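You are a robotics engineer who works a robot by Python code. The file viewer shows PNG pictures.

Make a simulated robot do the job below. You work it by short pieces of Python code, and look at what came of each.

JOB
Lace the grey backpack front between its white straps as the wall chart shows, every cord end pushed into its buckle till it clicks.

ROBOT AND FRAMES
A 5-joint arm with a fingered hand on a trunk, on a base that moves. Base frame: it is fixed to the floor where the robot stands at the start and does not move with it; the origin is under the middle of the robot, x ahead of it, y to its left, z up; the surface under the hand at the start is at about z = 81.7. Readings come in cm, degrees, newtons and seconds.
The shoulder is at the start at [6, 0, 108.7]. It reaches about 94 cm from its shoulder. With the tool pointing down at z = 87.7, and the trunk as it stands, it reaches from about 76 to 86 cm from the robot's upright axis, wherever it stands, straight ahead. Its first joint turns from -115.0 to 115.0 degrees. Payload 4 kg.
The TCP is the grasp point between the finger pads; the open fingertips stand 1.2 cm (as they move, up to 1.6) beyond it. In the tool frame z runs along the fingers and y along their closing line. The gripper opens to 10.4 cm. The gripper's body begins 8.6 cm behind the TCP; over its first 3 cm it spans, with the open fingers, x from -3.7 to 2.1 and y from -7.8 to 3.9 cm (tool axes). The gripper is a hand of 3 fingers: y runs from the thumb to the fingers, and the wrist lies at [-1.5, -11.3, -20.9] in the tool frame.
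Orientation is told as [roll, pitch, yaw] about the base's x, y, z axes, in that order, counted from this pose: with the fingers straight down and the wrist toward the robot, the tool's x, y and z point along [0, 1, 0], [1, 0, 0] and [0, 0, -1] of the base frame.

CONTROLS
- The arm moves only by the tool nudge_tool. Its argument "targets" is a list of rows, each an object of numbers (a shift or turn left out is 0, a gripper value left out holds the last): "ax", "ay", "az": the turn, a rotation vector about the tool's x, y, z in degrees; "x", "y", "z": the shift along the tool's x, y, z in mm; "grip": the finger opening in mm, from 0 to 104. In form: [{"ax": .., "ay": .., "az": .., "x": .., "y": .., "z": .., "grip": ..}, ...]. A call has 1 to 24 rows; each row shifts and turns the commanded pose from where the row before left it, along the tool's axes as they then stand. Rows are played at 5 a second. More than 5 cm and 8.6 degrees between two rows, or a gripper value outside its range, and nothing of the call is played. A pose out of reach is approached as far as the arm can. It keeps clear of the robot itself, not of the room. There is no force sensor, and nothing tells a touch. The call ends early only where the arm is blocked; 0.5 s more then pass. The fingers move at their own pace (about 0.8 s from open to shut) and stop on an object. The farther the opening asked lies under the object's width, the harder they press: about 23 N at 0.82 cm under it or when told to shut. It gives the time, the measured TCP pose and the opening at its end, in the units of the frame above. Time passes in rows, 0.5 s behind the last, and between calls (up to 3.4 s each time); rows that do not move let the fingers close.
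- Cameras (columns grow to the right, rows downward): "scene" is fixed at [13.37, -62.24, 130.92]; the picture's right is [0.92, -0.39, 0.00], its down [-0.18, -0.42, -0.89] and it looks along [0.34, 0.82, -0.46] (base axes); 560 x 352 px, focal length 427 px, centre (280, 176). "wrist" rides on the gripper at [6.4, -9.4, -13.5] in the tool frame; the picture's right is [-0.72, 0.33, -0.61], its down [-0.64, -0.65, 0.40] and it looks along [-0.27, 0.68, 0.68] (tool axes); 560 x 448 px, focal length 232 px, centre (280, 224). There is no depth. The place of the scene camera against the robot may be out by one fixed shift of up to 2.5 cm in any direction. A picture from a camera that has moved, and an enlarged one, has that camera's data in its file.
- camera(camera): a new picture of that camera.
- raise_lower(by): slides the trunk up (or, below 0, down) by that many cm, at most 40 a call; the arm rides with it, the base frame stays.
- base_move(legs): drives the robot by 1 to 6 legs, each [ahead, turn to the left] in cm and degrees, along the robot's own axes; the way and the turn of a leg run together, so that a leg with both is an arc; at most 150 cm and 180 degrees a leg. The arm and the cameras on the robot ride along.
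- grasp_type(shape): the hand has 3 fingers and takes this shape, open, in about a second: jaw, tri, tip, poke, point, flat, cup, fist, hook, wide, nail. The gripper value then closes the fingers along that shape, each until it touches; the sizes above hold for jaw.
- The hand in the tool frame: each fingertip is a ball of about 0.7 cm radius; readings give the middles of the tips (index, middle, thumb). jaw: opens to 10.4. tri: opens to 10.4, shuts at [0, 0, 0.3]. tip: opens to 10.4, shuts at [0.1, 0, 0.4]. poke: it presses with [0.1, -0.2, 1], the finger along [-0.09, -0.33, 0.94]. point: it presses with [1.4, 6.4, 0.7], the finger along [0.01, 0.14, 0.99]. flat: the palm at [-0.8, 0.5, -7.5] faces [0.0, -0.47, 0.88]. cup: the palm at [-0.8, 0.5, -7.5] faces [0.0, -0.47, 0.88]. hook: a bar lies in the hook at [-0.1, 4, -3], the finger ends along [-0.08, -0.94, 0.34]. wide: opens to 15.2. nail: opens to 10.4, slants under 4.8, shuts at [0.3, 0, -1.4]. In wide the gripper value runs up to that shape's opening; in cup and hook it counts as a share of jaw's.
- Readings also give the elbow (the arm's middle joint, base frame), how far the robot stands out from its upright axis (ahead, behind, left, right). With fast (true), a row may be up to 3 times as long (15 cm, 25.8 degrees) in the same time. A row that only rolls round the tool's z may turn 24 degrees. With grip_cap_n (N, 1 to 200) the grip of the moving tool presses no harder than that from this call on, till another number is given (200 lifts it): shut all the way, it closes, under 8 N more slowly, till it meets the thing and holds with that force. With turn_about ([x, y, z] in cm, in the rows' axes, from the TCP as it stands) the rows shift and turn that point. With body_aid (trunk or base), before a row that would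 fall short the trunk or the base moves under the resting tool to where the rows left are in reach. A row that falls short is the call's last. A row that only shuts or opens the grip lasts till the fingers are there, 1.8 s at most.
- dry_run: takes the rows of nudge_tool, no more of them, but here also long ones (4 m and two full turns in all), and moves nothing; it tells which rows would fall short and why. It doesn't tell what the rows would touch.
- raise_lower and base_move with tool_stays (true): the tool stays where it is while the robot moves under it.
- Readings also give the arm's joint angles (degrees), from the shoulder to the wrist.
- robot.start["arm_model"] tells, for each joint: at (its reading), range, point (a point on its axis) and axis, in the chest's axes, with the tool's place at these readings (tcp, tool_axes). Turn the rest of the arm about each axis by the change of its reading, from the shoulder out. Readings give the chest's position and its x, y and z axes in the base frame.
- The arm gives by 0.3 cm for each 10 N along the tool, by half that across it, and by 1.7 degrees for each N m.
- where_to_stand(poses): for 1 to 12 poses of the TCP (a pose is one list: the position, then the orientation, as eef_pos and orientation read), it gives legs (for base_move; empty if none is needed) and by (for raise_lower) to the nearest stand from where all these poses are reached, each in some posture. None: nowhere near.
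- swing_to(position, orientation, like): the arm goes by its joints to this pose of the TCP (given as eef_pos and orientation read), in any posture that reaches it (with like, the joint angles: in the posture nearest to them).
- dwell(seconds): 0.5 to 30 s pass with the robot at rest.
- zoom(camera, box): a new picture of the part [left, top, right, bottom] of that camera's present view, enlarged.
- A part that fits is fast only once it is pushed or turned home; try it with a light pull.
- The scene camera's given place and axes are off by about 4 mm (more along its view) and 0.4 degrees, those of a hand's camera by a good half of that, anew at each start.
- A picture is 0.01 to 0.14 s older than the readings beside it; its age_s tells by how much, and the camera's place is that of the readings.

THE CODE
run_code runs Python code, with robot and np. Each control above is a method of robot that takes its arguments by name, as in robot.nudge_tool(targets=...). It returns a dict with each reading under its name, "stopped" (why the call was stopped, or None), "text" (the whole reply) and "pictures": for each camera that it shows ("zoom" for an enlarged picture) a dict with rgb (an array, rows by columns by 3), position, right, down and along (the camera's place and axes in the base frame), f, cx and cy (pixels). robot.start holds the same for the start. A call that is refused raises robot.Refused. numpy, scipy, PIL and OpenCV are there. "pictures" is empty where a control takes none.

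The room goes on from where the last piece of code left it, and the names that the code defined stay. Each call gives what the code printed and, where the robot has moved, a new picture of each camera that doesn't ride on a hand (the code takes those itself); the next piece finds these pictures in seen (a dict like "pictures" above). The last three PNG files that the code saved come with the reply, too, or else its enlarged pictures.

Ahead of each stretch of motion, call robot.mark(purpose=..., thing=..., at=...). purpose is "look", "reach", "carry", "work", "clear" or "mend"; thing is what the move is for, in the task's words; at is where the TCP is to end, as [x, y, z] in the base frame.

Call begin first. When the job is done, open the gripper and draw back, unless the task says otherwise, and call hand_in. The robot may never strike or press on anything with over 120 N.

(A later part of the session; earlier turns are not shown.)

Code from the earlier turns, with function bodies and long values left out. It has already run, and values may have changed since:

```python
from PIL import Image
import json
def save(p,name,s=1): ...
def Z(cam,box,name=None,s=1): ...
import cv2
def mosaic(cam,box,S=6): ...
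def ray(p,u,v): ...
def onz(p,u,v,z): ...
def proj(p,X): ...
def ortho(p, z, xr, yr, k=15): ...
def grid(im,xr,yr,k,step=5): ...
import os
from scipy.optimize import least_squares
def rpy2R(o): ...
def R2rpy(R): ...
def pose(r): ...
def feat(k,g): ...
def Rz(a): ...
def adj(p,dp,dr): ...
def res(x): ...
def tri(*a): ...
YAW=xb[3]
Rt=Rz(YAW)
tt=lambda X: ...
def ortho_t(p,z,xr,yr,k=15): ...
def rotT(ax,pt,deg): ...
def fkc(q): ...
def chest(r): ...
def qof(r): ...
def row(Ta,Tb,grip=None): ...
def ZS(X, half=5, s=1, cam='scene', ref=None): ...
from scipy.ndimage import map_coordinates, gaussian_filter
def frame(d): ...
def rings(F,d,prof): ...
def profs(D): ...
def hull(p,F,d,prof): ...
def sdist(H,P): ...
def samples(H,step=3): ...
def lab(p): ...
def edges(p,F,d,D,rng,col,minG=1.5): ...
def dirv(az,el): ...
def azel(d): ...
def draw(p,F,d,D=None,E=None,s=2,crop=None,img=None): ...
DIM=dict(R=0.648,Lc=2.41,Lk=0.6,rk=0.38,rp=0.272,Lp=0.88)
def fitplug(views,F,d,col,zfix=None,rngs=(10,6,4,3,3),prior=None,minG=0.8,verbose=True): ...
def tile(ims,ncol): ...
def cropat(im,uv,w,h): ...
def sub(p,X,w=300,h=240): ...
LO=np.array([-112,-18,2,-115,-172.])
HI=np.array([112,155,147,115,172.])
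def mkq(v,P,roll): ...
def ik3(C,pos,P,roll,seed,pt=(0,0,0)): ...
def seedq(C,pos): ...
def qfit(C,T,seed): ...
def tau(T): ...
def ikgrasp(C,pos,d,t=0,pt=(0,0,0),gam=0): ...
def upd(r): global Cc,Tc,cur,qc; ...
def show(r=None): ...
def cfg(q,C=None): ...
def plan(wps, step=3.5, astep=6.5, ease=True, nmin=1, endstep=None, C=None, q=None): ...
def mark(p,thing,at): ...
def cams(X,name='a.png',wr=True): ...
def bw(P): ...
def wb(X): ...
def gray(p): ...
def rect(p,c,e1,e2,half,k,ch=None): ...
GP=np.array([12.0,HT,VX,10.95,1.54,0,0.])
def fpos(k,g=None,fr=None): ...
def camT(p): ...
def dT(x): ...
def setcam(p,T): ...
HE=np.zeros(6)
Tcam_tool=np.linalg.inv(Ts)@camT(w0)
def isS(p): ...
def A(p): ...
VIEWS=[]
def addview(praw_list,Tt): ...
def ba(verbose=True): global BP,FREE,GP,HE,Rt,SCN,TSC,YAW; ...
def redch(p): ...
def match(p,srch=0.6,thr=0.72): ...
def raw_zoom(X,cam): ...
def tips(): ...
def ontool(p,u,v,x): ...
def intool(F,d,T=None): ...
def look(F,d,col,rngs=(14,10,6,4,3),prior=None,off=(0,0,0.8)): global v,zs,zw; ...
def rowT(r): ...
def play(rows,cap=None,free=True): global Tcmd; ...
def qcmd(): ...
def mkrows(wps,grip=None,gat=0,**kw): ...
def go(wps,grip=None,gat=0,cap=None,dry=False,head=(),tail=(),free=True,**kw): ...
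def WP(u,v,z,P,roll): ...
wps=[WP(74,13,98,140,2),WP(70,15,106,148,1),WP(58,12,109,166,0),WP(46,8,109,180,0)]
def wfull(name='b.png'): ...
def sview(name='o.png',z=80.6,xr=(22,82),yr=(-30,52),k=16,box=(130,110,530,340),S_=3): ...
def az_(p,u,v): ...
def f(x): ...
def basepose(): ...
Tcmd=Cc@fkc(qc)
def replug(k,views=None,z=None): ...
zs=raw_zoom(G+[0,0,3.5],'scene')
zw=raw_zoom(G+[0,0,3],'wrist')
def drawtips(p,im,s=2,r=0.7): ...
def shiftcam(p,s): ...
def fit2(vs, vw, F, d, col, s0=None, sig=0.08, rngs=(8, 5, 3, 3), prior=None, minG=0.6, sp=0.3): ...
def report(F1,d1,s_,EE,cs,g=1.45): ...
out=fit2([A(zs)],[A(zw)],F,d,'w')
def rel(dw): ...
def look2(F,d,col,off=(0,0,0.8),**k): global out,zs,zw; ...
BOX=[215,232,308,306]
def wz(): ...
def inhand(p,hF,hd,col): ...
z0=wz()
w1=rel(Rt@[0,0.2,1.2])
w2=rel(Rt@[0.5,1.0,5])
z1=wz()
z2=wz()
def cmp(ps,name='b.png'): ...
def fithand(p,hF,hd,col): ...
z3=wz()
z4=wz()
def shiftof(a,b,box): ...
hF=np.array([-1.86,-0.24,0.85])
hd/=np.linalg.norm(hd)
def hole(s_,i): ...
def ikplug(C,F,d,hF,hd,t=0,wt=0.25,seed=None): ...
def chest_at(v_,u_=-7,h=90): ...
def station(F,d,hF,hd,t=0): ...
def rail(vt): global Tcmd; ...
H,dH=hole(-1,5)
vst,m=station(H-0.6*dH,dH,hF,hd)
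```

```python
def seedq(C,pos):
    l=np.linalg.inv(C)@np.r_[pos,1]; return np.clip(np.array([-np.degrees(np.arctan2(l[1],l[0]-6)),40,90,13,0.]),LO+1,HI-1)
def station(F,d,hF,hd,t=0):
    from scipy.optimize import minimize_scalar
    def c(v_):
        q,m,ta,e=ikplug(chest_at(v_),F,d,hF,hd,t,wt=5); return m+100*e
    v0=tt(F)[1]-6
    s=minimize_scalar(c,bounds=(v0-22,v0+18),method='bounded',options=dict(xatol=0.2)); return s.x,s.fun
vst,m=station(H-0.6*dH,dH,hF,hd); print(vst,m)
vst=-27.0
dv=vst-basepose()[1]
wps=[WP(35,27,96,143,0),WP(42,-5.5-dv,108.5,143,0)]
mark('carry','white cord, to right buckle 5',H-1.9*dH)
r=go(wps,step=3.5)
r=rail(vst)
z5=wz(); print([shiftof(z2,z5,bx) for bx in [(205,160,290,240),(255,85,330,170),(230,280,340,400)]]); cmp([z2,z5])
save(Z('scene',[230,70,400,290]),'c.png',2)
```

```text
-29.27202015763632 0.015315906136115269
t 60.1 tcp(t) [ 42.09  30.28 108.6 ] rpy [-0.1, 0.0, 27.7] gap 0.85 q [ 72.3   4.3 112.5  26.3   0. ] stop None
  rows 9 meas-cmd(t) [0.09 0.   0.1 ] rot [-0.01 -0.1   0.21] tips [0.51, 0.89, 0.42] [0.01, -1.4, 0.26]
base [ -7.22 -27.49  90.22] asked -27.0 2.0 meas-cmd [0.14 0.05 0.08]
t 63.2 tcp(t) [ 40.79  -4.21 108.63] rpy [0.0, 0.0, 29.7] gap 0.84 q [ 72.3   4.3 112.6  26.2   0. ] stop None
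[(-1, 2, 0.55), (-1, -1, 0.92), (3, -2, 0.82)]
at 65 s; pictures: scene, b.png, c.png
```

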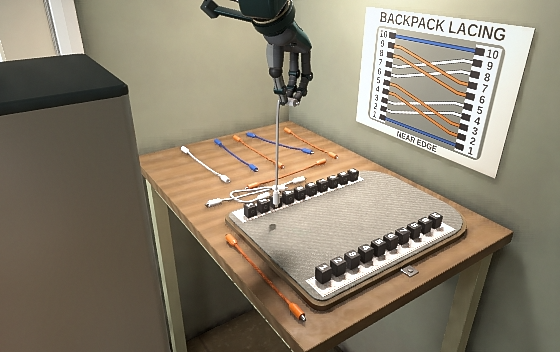

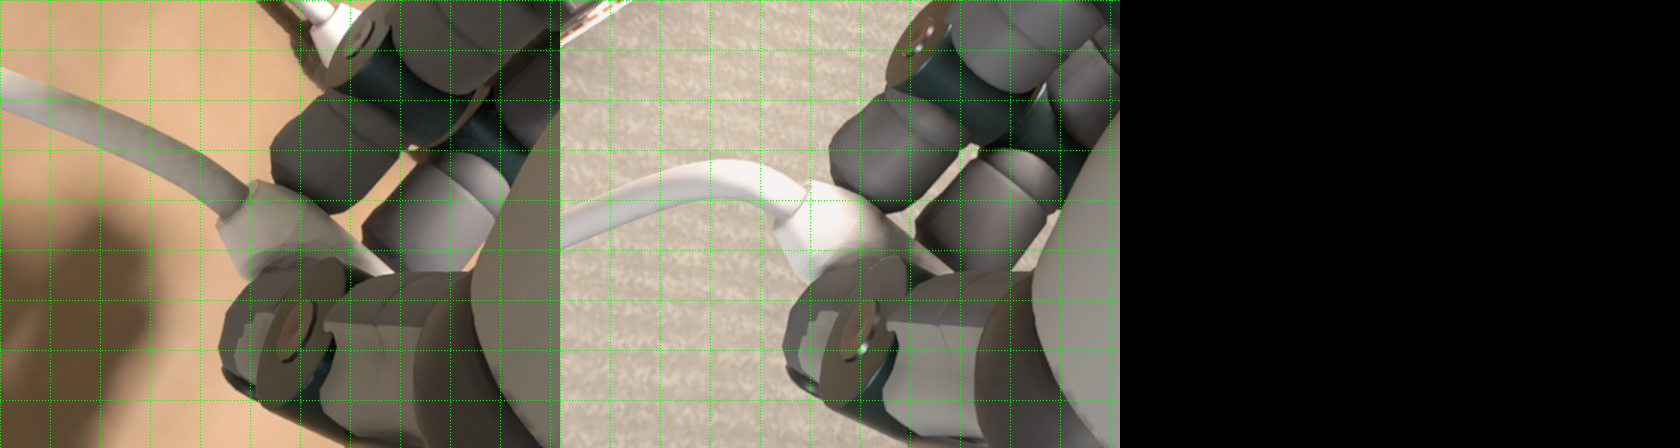

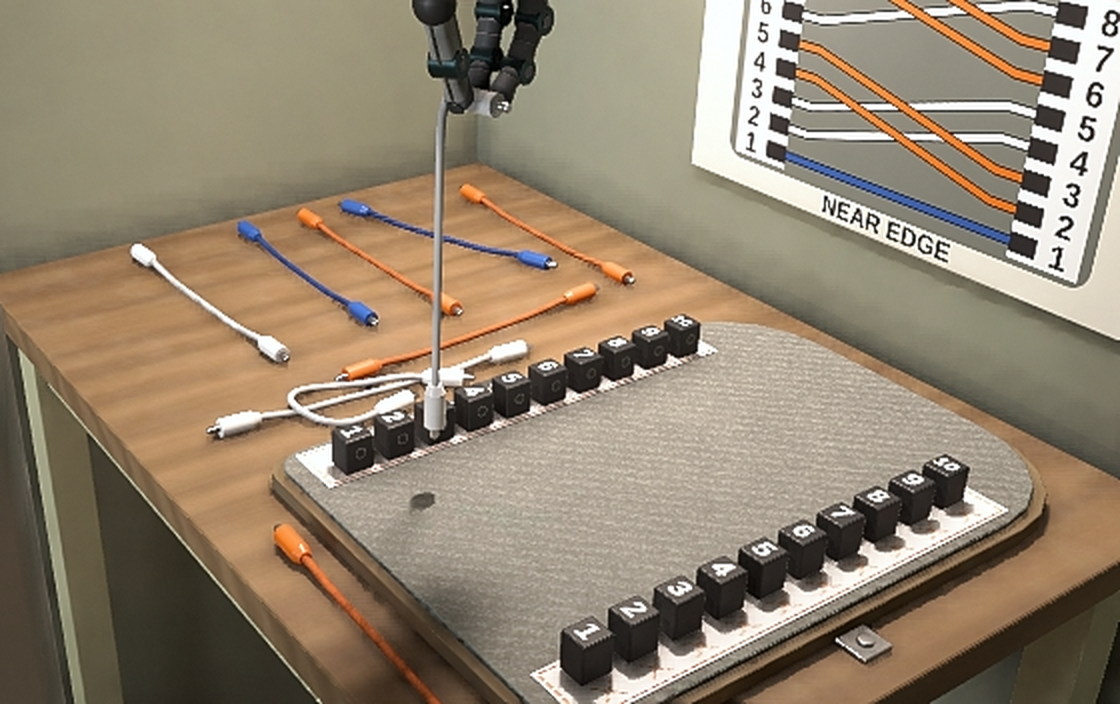

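```python
q,m,ta,e=ikplug(Cc,H-1.7*dH+[0,0,1.3],dH,hF,hd,wt=1); print(q,m,ta,e); pre=cfg(q); print(tt(pre[:3]))
wps=[WP(43.3,-3.2,105.0,143,0),WP(43.2,-9.3,100.5,143,0),WP(43.3,-13.8,94,143,0),WP(45.5,-15.8,88.5,143,1),pre]
r=go(wps,step=2.5)
def look3(F,d,col,extra=True,off=(0,0,0.5),**k):
    global zs,zw,zx,out
    zw=wz(); zs=raw_zoom(F-1.2*d+off,'scene')
    zx=Z('wrist',[90,100,350,308]) if extra else None
    out=fit2([A(zs)],[A(zw)],F,d,col,**k); return report(*out)
def held(): return Tc[:3,:3]@hF+Tc[:3,3],Tc[:3,:3]@hd
hF1,hd1,Tt=look3(*held(),'w')
save(zx,'b.png',2); save(Z('scene',[240,170,420,283]),'c.png',2)
```

```text
[ 86.53  36.24 110.23  -3.5    1.32] 0.3986675069423003 -0.021024423626439186 2.278669116159149e-05
[ 49.71 -16.22  85.52]
t 68.7 tcp(t) [ 49.66 -16.33  85.65] rpy [1.0, -0.1, 14.1] gap 0.66 q [ 86.7  35.8 110.5  -3.4   1.6] stop None
  rows 14 meas-cmd(t) [-0.04 -0.11  0.13] rot [-0.09  0.19  0.4 ] tips [0.51, 0.89, 0.42] [0.15, -1.25, 0.25]
n [[23, 13], [73, 2]] sd [0.05 0.07 0.06 0.89 1.1  0.05 0.07 0.06]
F [ 49.45 -18.09  85.03] azel [-92.2   2.3] shift(t) [0.03 0.01 0.04] | tool F [-1.77 -0.31  0.63] mid [-0.32 -0.2   0.71] d [-0.99 -0.08 -0.06]
at 69 s; pictures: scene, a.png, b.png, c.png
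```

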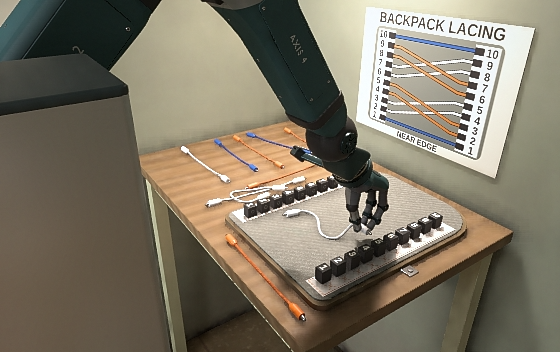

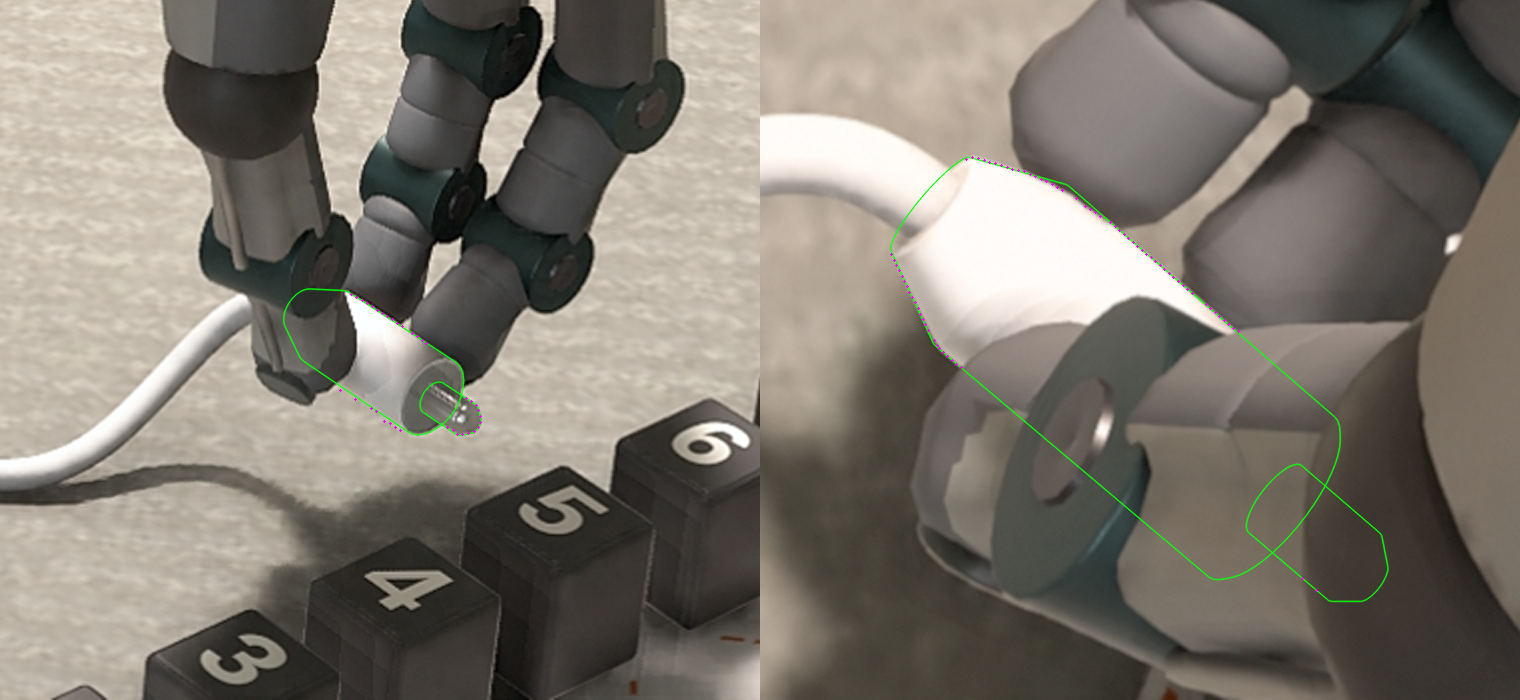

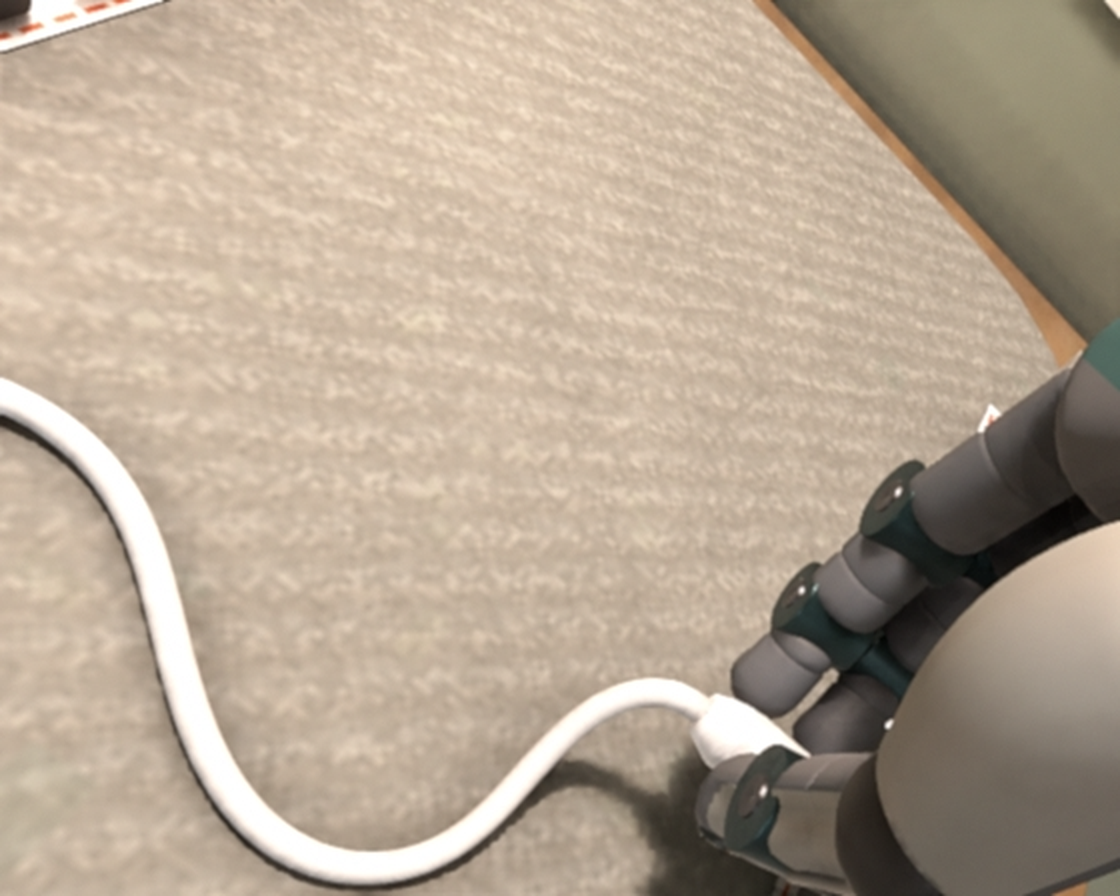

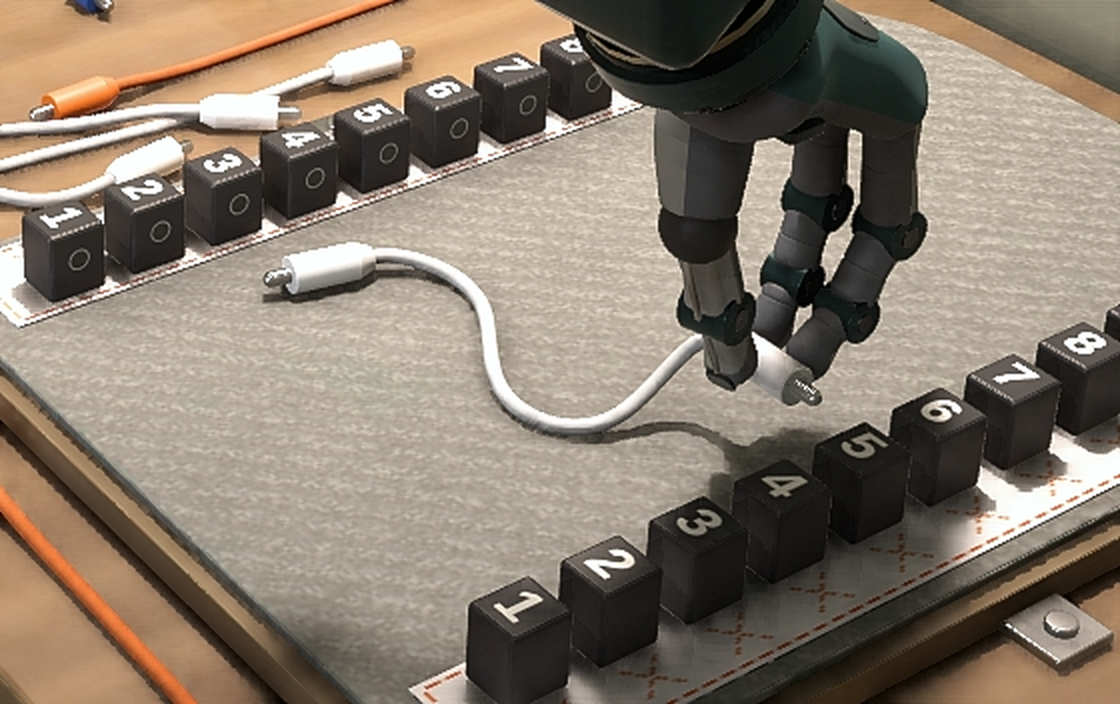

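```python
wf=wfull('b.png')
zx=Z('wrist',[0,0,200,160]); zy=Z('wrist',[180,0,380,160])
addview([zx,zy],Tc); ba()
def wcam(p,vw):
    return setcam(p,vw['Tt']@dT(vw['dv'])@np.linalg.inv(vw['Tt'])@camT(p)@dT(HE))
F_,d_=held()
out=fit2([A(zs)],[wcam(zw,VIEWS[-1])],out[0],out[1],'w',sig=0.02); report(*out); print(tt(hole(-1,5)[0]))
```

```text
view 10 [('C', 0, 6), ('N', 1, 6), ('N', 1, 7), ('N', 1, 8), ('N', 1, 9), ('O', 1, 5), ('O', 1, 6), ('O', 1, 7), ('O', 1, 8), ('O', 1, 9)]
BP [51.15 -8.8  81.83] +- [0.1  0.16 0.09] yaw 11.87 g [11.98  2.63 13.87 10.95  1.5   0.04 -0.02] 
scene [-1.29  0.56  0.36 -0.02 -0.25 -0.4 ] HE [ 0.   -0.13  0.01 -0.06  0.06 -0.  ] +- [0.12 0.12 0.11 0.07 0.07 0.08] rms 0.55 
 [[ 0.09  0.01 -0.04 -0.1   0.04  0.02]
 [-0.07 -0.02  0.   -0.02 -0.01  0.02]
 [-0.04  0.01  0.05  0.08 -0.03 -0.05]
 [ 0.02  0.   -0.02  0.05 -0.01  0.03]]
n [[27, 12], [75, 7]] sd [0.02 0.02 0.02 0.77 1.02 0.01 0.02 0.02]
F [ 49.46 -18.09  85.01] azel [-91.9   1.9] shift(t) [ 0.02 -0.01  0.02] | tool F [-1.75 -0.29  0.63] mid [-0.31 -0.18  0.7 ] d [-1.   -0.07 -0.05]
[ 49.55 -19.8   83.33]
at 69 s; pictures: b.png, a.png
```

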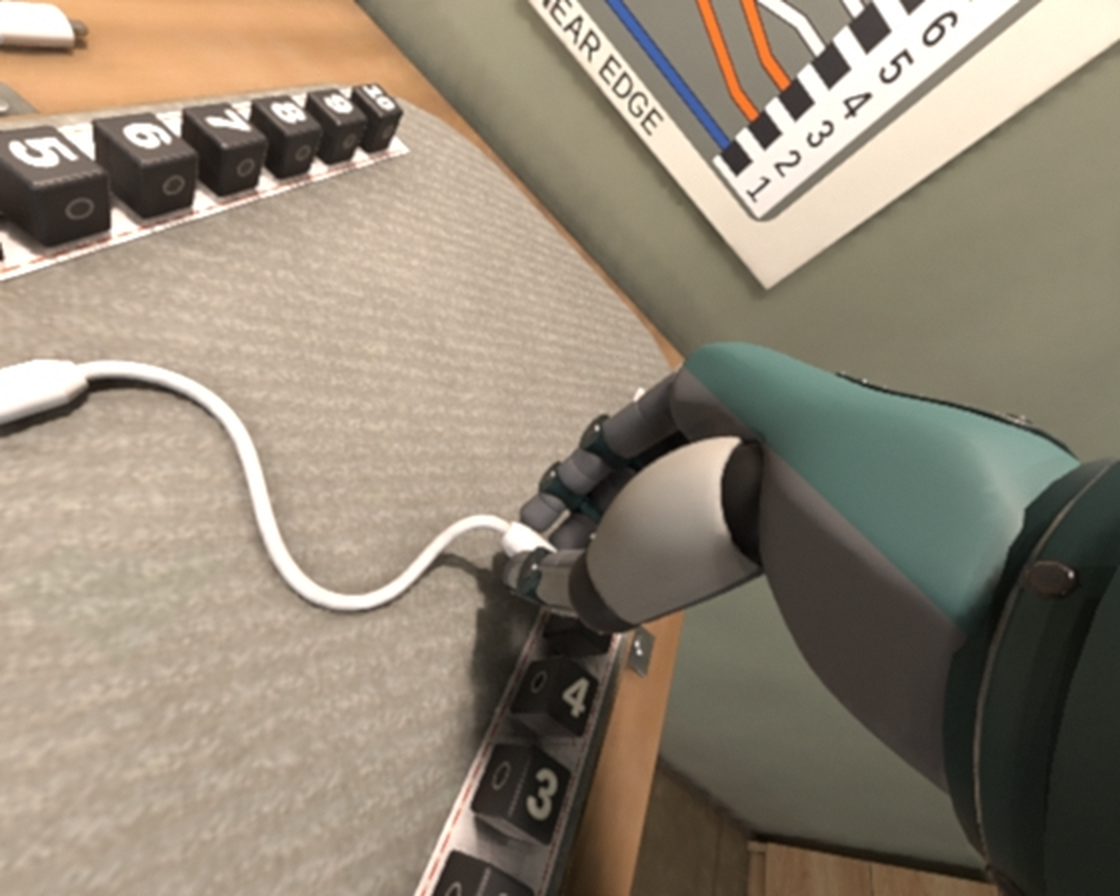

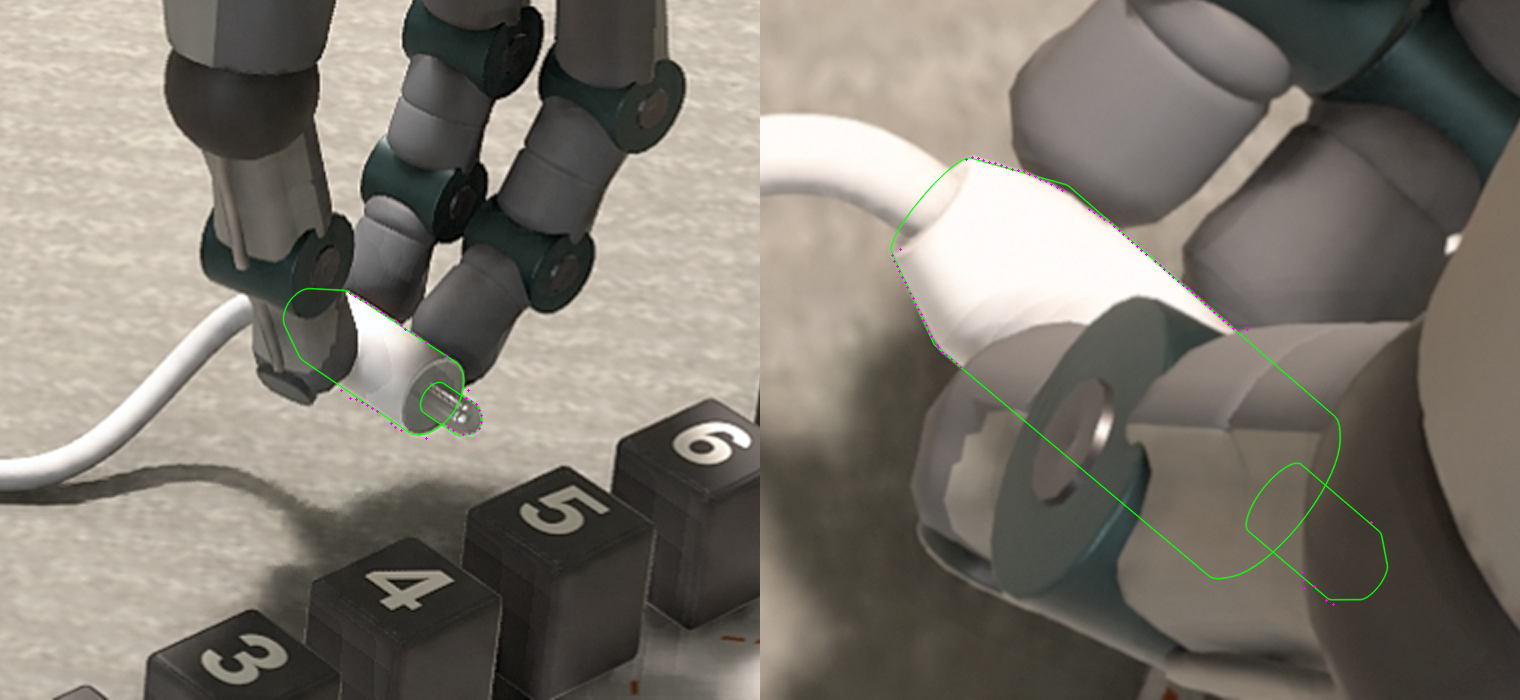

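```python
def truepose(out,vw=None):
    T=Tc.copy() if vw is None else vw['Tt']@dT(vw['dv'])
    T[:3,3]+=out[2]; return T
Tt=truepose(out,VIEWS[-1]); hF,hd=intool(out[0],out[1],Tt); print(hF,hd)
def ins_cfgs(s_,i,depths,dz=None,t=0,wt=1):
    # depth of the pin tip beyond the buckle's face; returns commanded configs
    H,dH=hole(s_,i); ctrue=cfg(qfit(Cc,Tt,qc)[0]); ctrue[:3]=Tt[:3,3]; ccmd=cfg(qcmd()); o=[]
    tipF=hF+DIM['Lp']*hd
    q0_,m,ta,e=ikplug(Cc,H+0.3*dH,dH,tipF,hd,t,wt); print('misalign %.1f tau %.1f'%(m,ta),q0_)
    for k,dep in enumerate(depths):
        q,e=ik3(Cc,H+dep*dH+[0,0,0 if dz is None else dz[k]],q0_[1:4].sum(),q0_[4],q0_,pt=tipF)
        o.append(cfg(q)-ctrue+ccmd)
    return o
def status(s_,i,F,d):
    H,dH=hole(s_,i); e=tt(F+DIM['Lp']*d-H); print('pin tip: du %.2f dz %.2f depth %.2f  angle %.1f'%(e[0],e[2],e[1]*s_,np.degrees(np.arccos(d@dH))))
cs=ins_cfgs(-1,5,[-0.45,-0.1],dz=[0.1,0])
mark('work','white cord into right buckle 5',cs[-1])
r=go(cs,step=0.7)
hF1,hd1,Tt1=look3(*held(),'w',extra=False); status(-1,5,out[0],out[1])
```

```text
[-1.77 -0.29  0.65] [-1.   -0.07 -0.05]
misalign 3.3 tau -0.1 [ 87.7   38.29 110.04  -5.46   0.34]
t 70.7 tcp(t) [ 49.69 -16.91  83.84] rpy [0.0, 0.1, 14.9] gap 0.66 q [ 87.2  38.4 109.9  -5.1  -0.1] stop None
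  rows 5 meas-cmd(t) [-0.09  0.07  0.03] rot [ 0.2  -0.03 -0.09] tips [0.51, 0.89, 0.42] [0.15, -1.25, 0.25]
n [[24, 5], [77, 3]] sd [0.06 0.07 0.06 1.14 1.47 0.05 0.07 0.06]
F [ 49.58 -18.61  83.18] azel [-91.8   3.1] shift(t) [-0.05 -0.01 -0.03] | tool F [-1.69 -0.15  0.62] mid [-0.25 -0.02  0.7 ] d [-0.99 -0.08 -0.05]
pin tip: du 0.00 dz -0.09 depth -0.31  angle 3.6
at 71 s; pictures: scene, a.png
```

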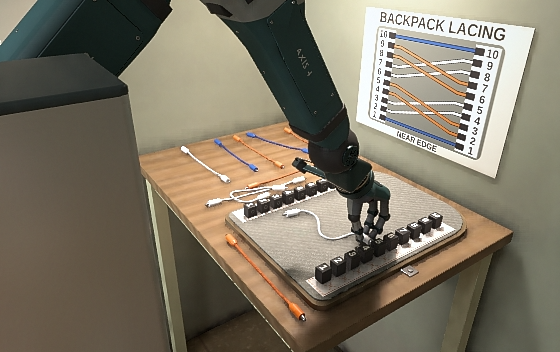

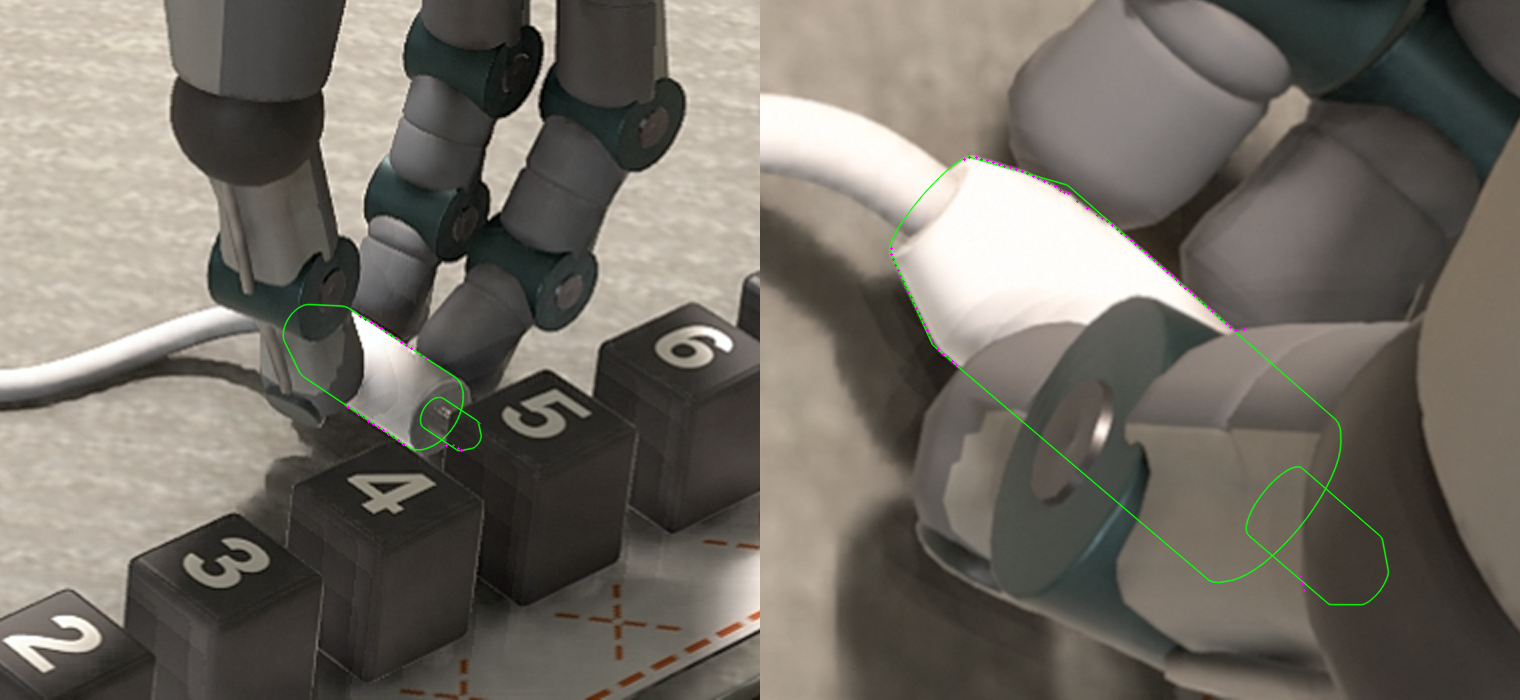

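```python
zprev=zw
H,dH=hole(-1,5)
r=go([rel(dH*0.6)],step=0.3,free=False)
BX=[(205,160,290,240),(255,85,330,170),(230,280,340,400)]
def check(s_,i,dep,name='a.png'):
    global zw,zs,zprev
    H,dH=hole(s_,i); zw=wz(); zs=raw_zoom(H-1.3*dH+[0,0,0.5],'scene'); p=A(zs)
    print('in-hand shifts',[shiftof(zprev,zw,bx) for bx in BX])
    im=draw(p,H+(dep-DIM['Lp'])*dH,dH); im=cropat(im,proj(p,H-1.3*dH)*2,760,700)
    Image.fromarray(tile([im,cv2.resize(zw['rgb'],None,fx=1.5,fy=1.5)],2)).save(name)
check(-1,5,0.5)
```

```text
t 72.0 tcp(t) [ 49.88 -17.48  83.91] rpy [-0.1, 0.1, 14.5] gap 0.53 q [ 87.8  38.3 109.8  -4.9  -0.2] stop None
  rows 4 meas-cmd(t) [0.12 0.08 0.09] rot [ 0.16 -0.13 -0.27] tips [0.67, 0.47, 0.35] [0.09, -0.84, 0.2]
in-hand shifts [(-15, 11, 0.16), (-3, 15, 0.52), (6, -15, 0.07)]
at 72 s; pictures: scene, a.png
```

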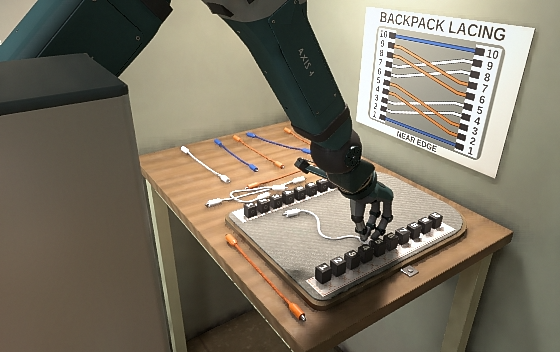

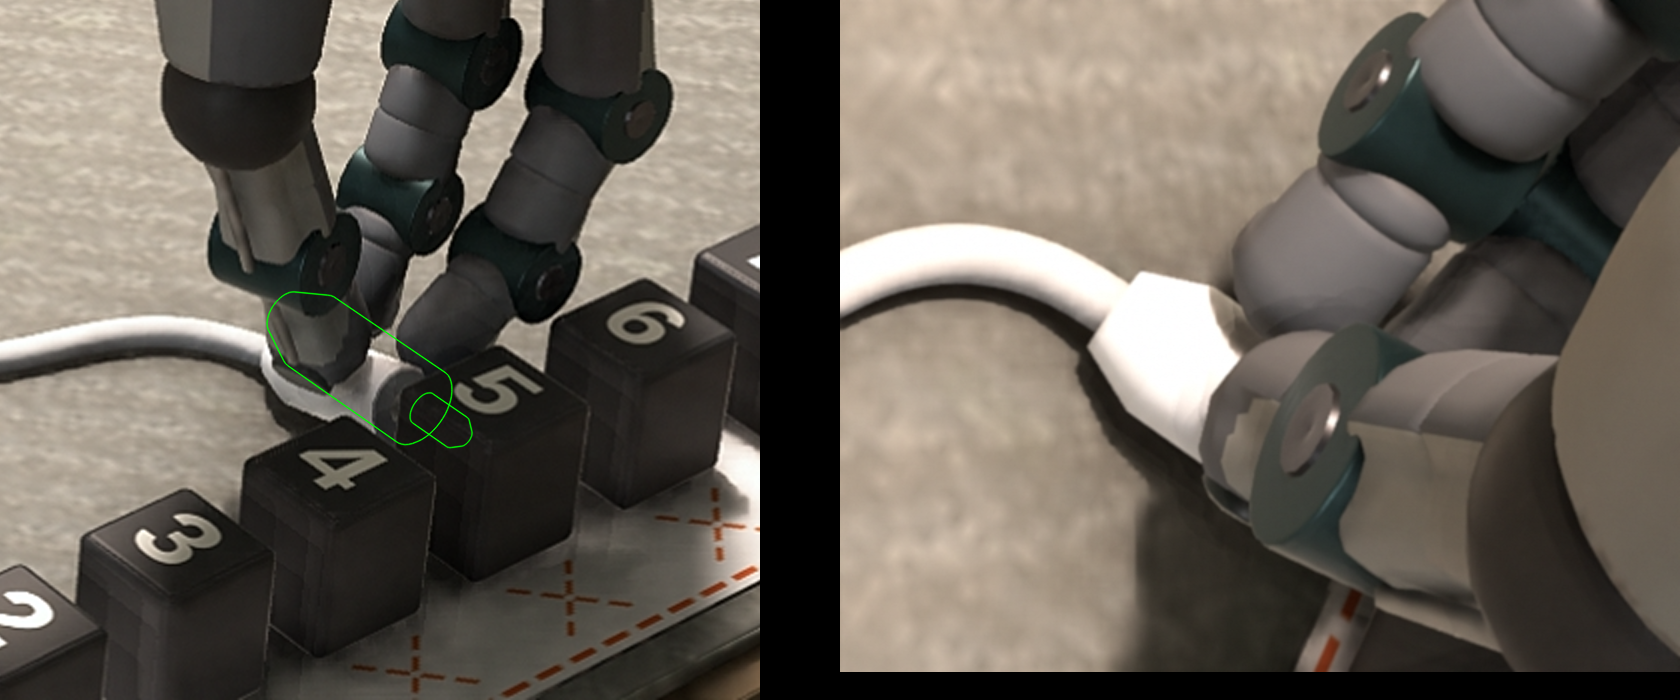

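```python
d0=Rt@dirv(-90,14)
out=fit2([A(zs)],[A(zw)],H+Rt@[0,0.75,-0.3],d0,'w',rngs=(12,8,5,3,3)); report(*out); status(-1,5,out[0],out[1])
zr=Z('wrist',[235,300,328,374]); save(zr,'b.png',2)
im=cv2.resize(zs['rgb'],None,fx=4,fy=4,interpolation=cv2.INTER_CUBIC); im=(255*(im/255.)**0.6).astype(np.uint8)
Image.fromarray(cropat(im,proj(A(zs),H-0.8*dH)*4,1000,800)).save('c.png')
```

```text
n [[19, 1], [66, 12]] sd [0.05 0.06 0.05 0.85 1.08 0.04 0.07 0.06]
F [ 49.53 -19.09  83.14] azel [-94.5  16.3] shift(t) [-0.02  0.06  0.03] | tool F [-1.65 -0.4   0.8 ] mid [-0.27 -0.23  1.21] d [-0.95 -0.12 -0.28]
pin tip: du -0.09 dz 0.06 depth 0.13  angle 16.9
at 72 s; pictures: a.png, b.png, c.png
```

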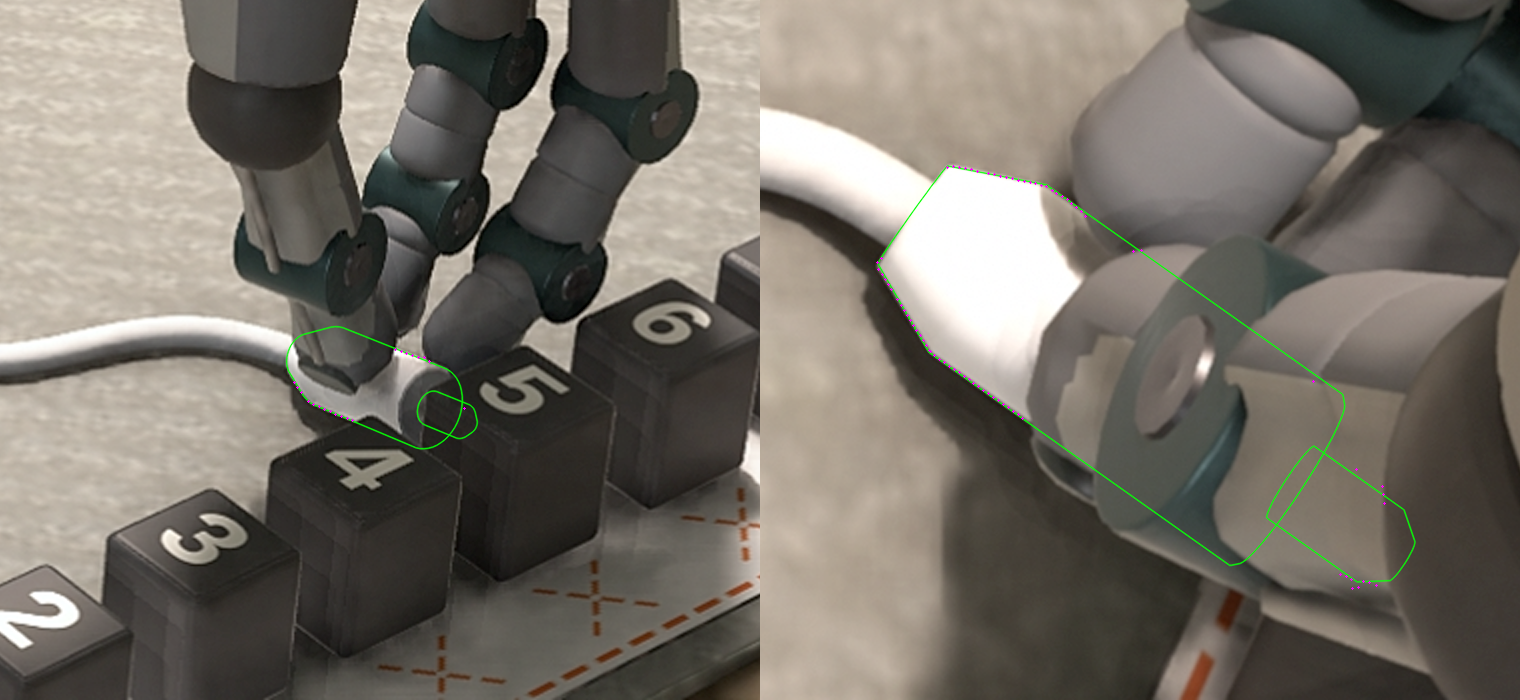

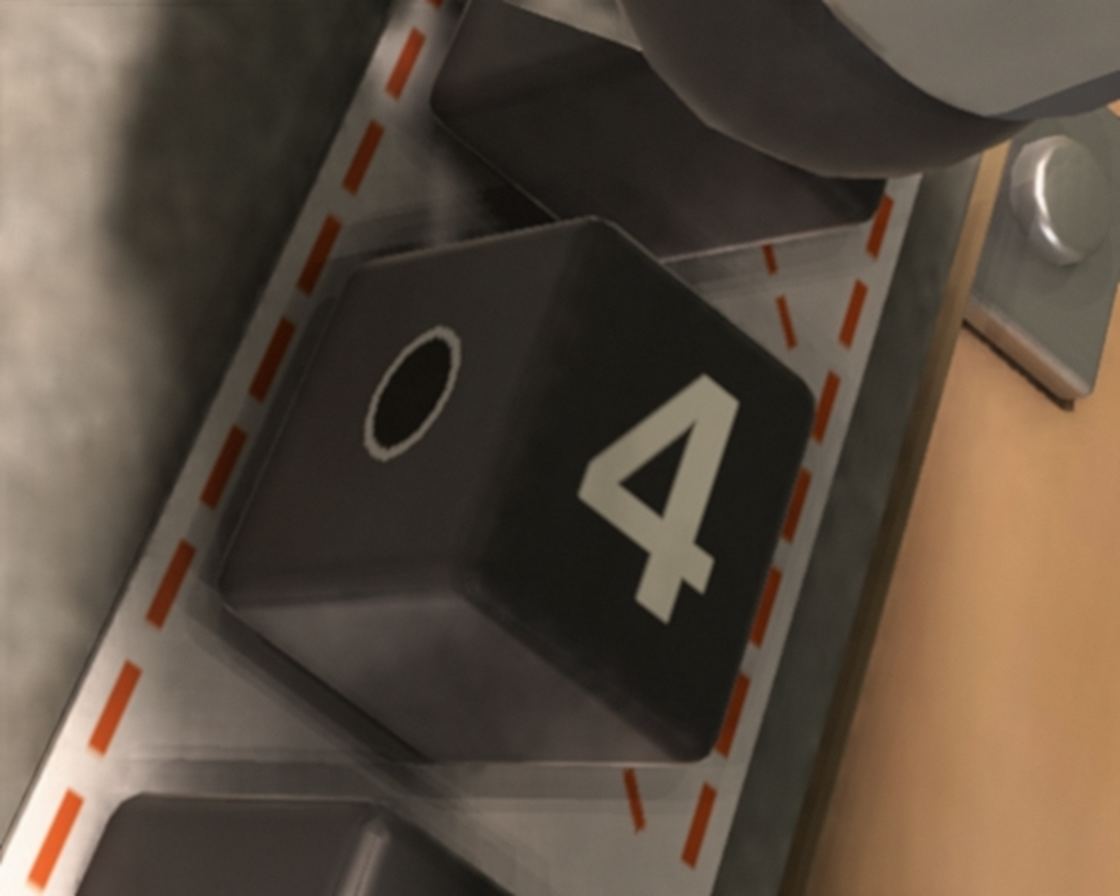

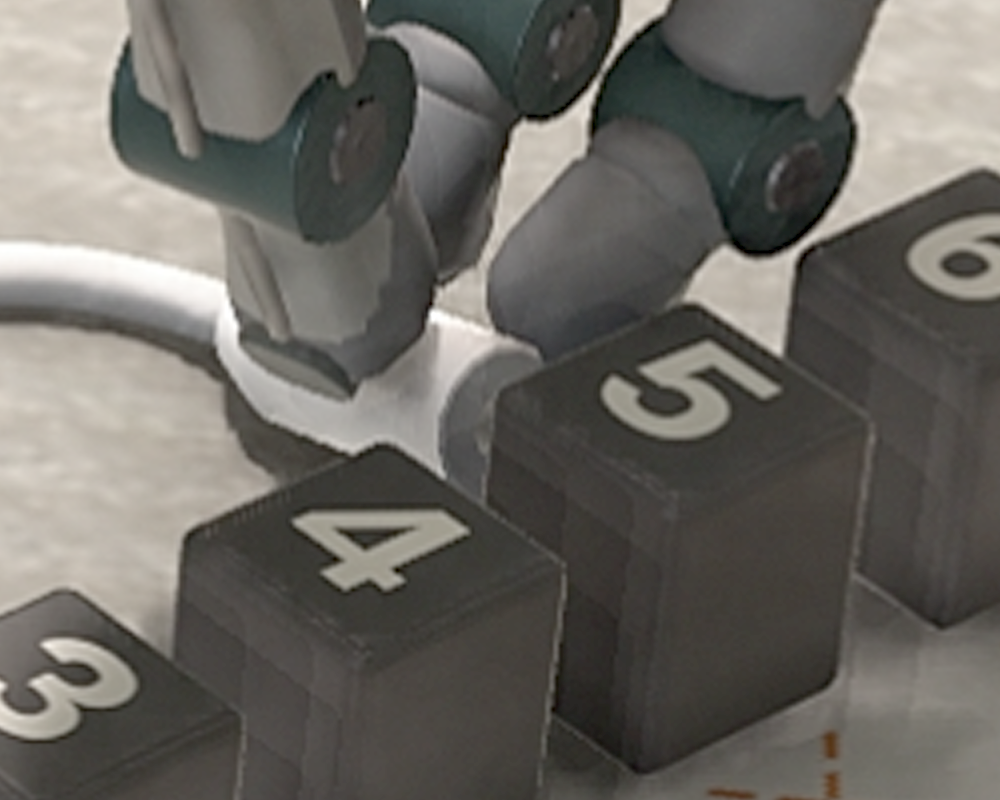

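```python
def bview(name='o.png',z=82.3,box=(215,160,480,310),S_=4,xr=(30,76),yr=(-25,8),k=22):
    p=A(mosaic('scene',list(box),S_)); Image.fromarray(grid(ortho_t(p,z,xr,yr,k),xr,yr,k)).save(name); return p
Sm=bview(box=(260,185,400,270))
try:
    import numba; print('numba')
except Exception as e: print(e)
import shutil; print(shutil.which('gcc'),shutil.which('cc'),os.cpu_count())
```

```text
No module named 'numba'
None None 2
at 72 s; pictures: o.png
```

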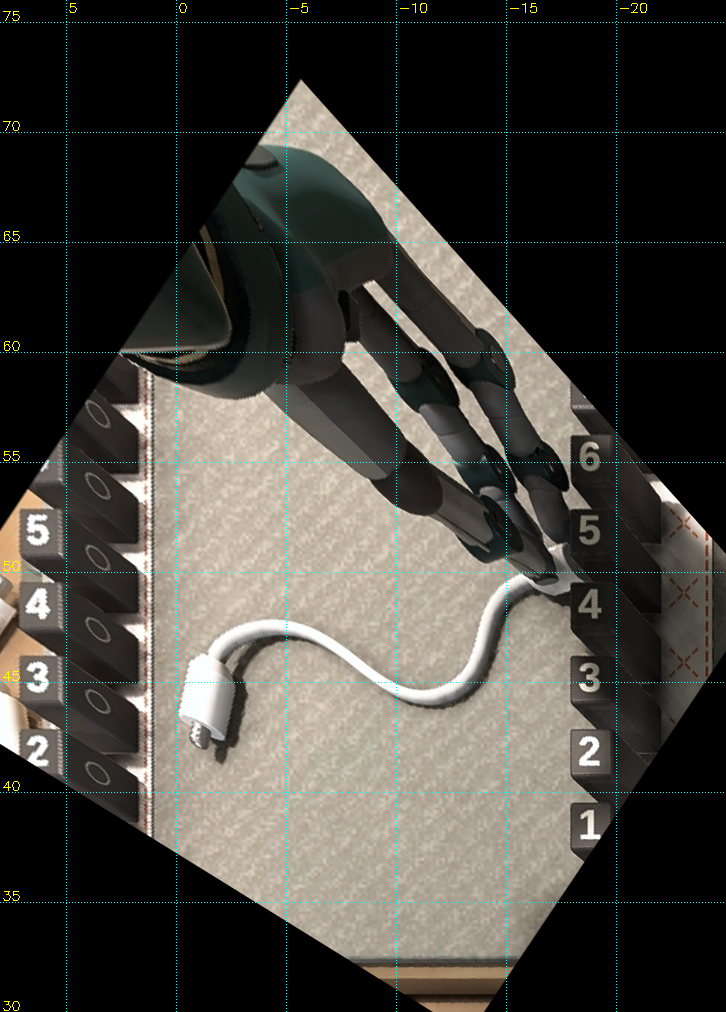

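```python
fs=sorted(os.listdir('pics'))
for f_ in fs:
    if f_.endswith('zoom.json') and int(f_[:3])>150:
        j=json.load(open('pics/'+f_))
        if 600<j['f']<720 and j['position'][1]<-60:
            p=A(j); d_=tt(ray(p,435/2,438/2)); cp=tt(p['position']); print(f_,[np.round(cp+d_*(v_-cp[1])/d_[1],2) for v_ in (-2,-1.4,-0.8)])
            d_=tt(ray(p,441/2,130/2)); print([np.round(cp+d_*(v_-cp[1])/d_[1],2) for v_ in (-2,-1.4,-0.8)])
w1=rel(-0.8*dH); 
mark('mend','white cord, right end',w1)
r=go([w1],step=0.4,tail=[dict(grip=21)],free=False)
out=fit2([A(raw_zoom(H-2*dH,'scene'))],[A(wz())],H+Rt@[0,1.3,-0.8],Rt@dirv(-92,0),'w',rngs=(14,10,6,4,3),sp=0.6); report(*out)
```

```text
167_zoom.json [array([39.76, -2.  , 85.57]), array([40.16, -1.4 , 85.13]), array([40.55, -0.8 , 84.69])]
[array([ 40.16,  -2.  , 105.58]), array([ 40.56,  -1.4 , 105.34]), array([ 40.97,  -0.8 , 105.09])]
t 73.9 tcp(t) [ 49.89 -16.88  83.9 ] rpy [0.0, 0.1, 15.0] gap 1.91 q [ 87.1  38.4 109.7  -5.    0. ] stop None
  rows 5 meas-cmd(t) [ 0.13 -0.14  0.08] rot [ 0.16  0.03 -0.01] tips [0.62, 1.7, 0.43] [-0.08, -1.79, 0.38]
n [[28, 1], [61, 5]] sd [0.05 0.06 0.06 0.83 0.85 0.05 0.07 0.06]
F [ 49.93 -18.66  82.76] azel [-93.7  16.8] shift(t) [ 0.16 -0.04  0.14] | tool F [-1.74 -0.21  1.28] mid [-0.36 -0.04  1.7 ] d [-0.95 -0.11 -0.29]
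at 74 s; pictures: scene, a.png
```

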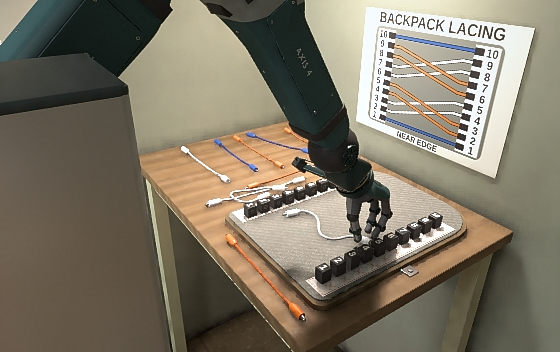

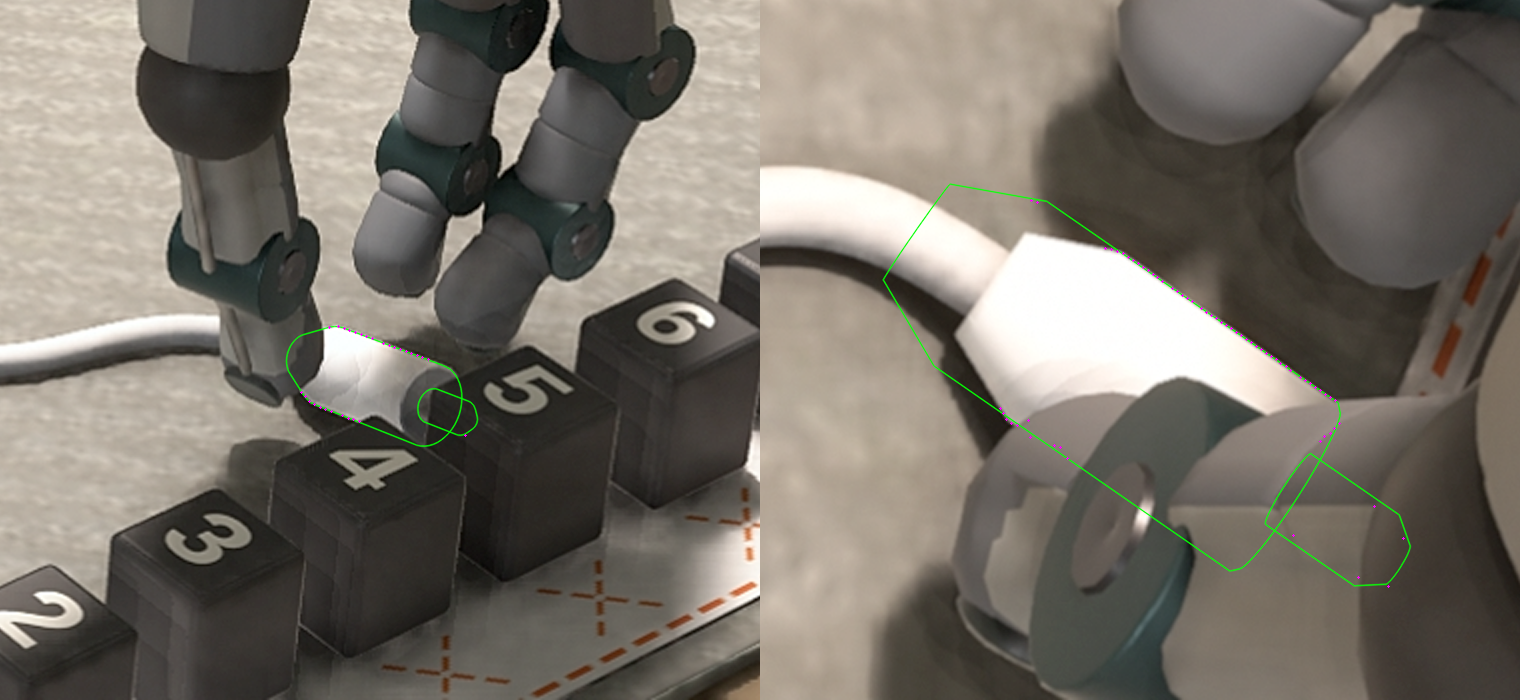

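```python
Ff=Rt@np.array([42.9,-1.35,82.4]); df=Rt@dirv(176,0)
ps=A(raw_zoom(Ff,'scene')); pw=A(raw_zoom(Ff,'wrist'))
o=fit2([ps],[pw],Ff,df,'w',rngs=(12,8,5,3,3),sig=0.05,prior=lambda F,d,s:[d[2]/0.01]); report(*o)
os.rename('a.png','b.png')
out=fit2([A(raw_zoom(H-2*dH,'scene'))],[A(wz())],Rt@np.array([49.53,-19.09,83.14]),Rt@dirv(-94.5,16.3),'w',rngs=(6,4,3),sp=0.1); report(*out); status(-1,5,out[0],out[1])
```

```text
n [[35, 13], [57, 0]] sd [0.04 0.09 0.06 0.69 0.45 0.02 0.04 0.05]
F [42.91 -1.2  82.34] azel [167.9  -0.2] shift(t) [-0.07  0.04 -0.  ] | tool F [15.99 -6.04  1.57] mid [15.61 -4.64  1.56] d [ 0.26 -0.96  0.01]
n [[30, 0], [82, 4]] sd [0.04 0.05 0.04 0.7  0.83 0.04 0.05 0.06]
F [ 49.51 -19.04  83.15] azel [-94.3  17. ] shift(t) [0.02 0.01 0.03] | tool F [-2.16 -0.51  0.78] mid [-0.78 -0.33  1.2 ] d [-0.95 -0.12 -0.29]
pin tip: du -0.11 dz 0.08 depth 0.08  angle 17.5
at 74 s; pictures: b.png, a.png
```

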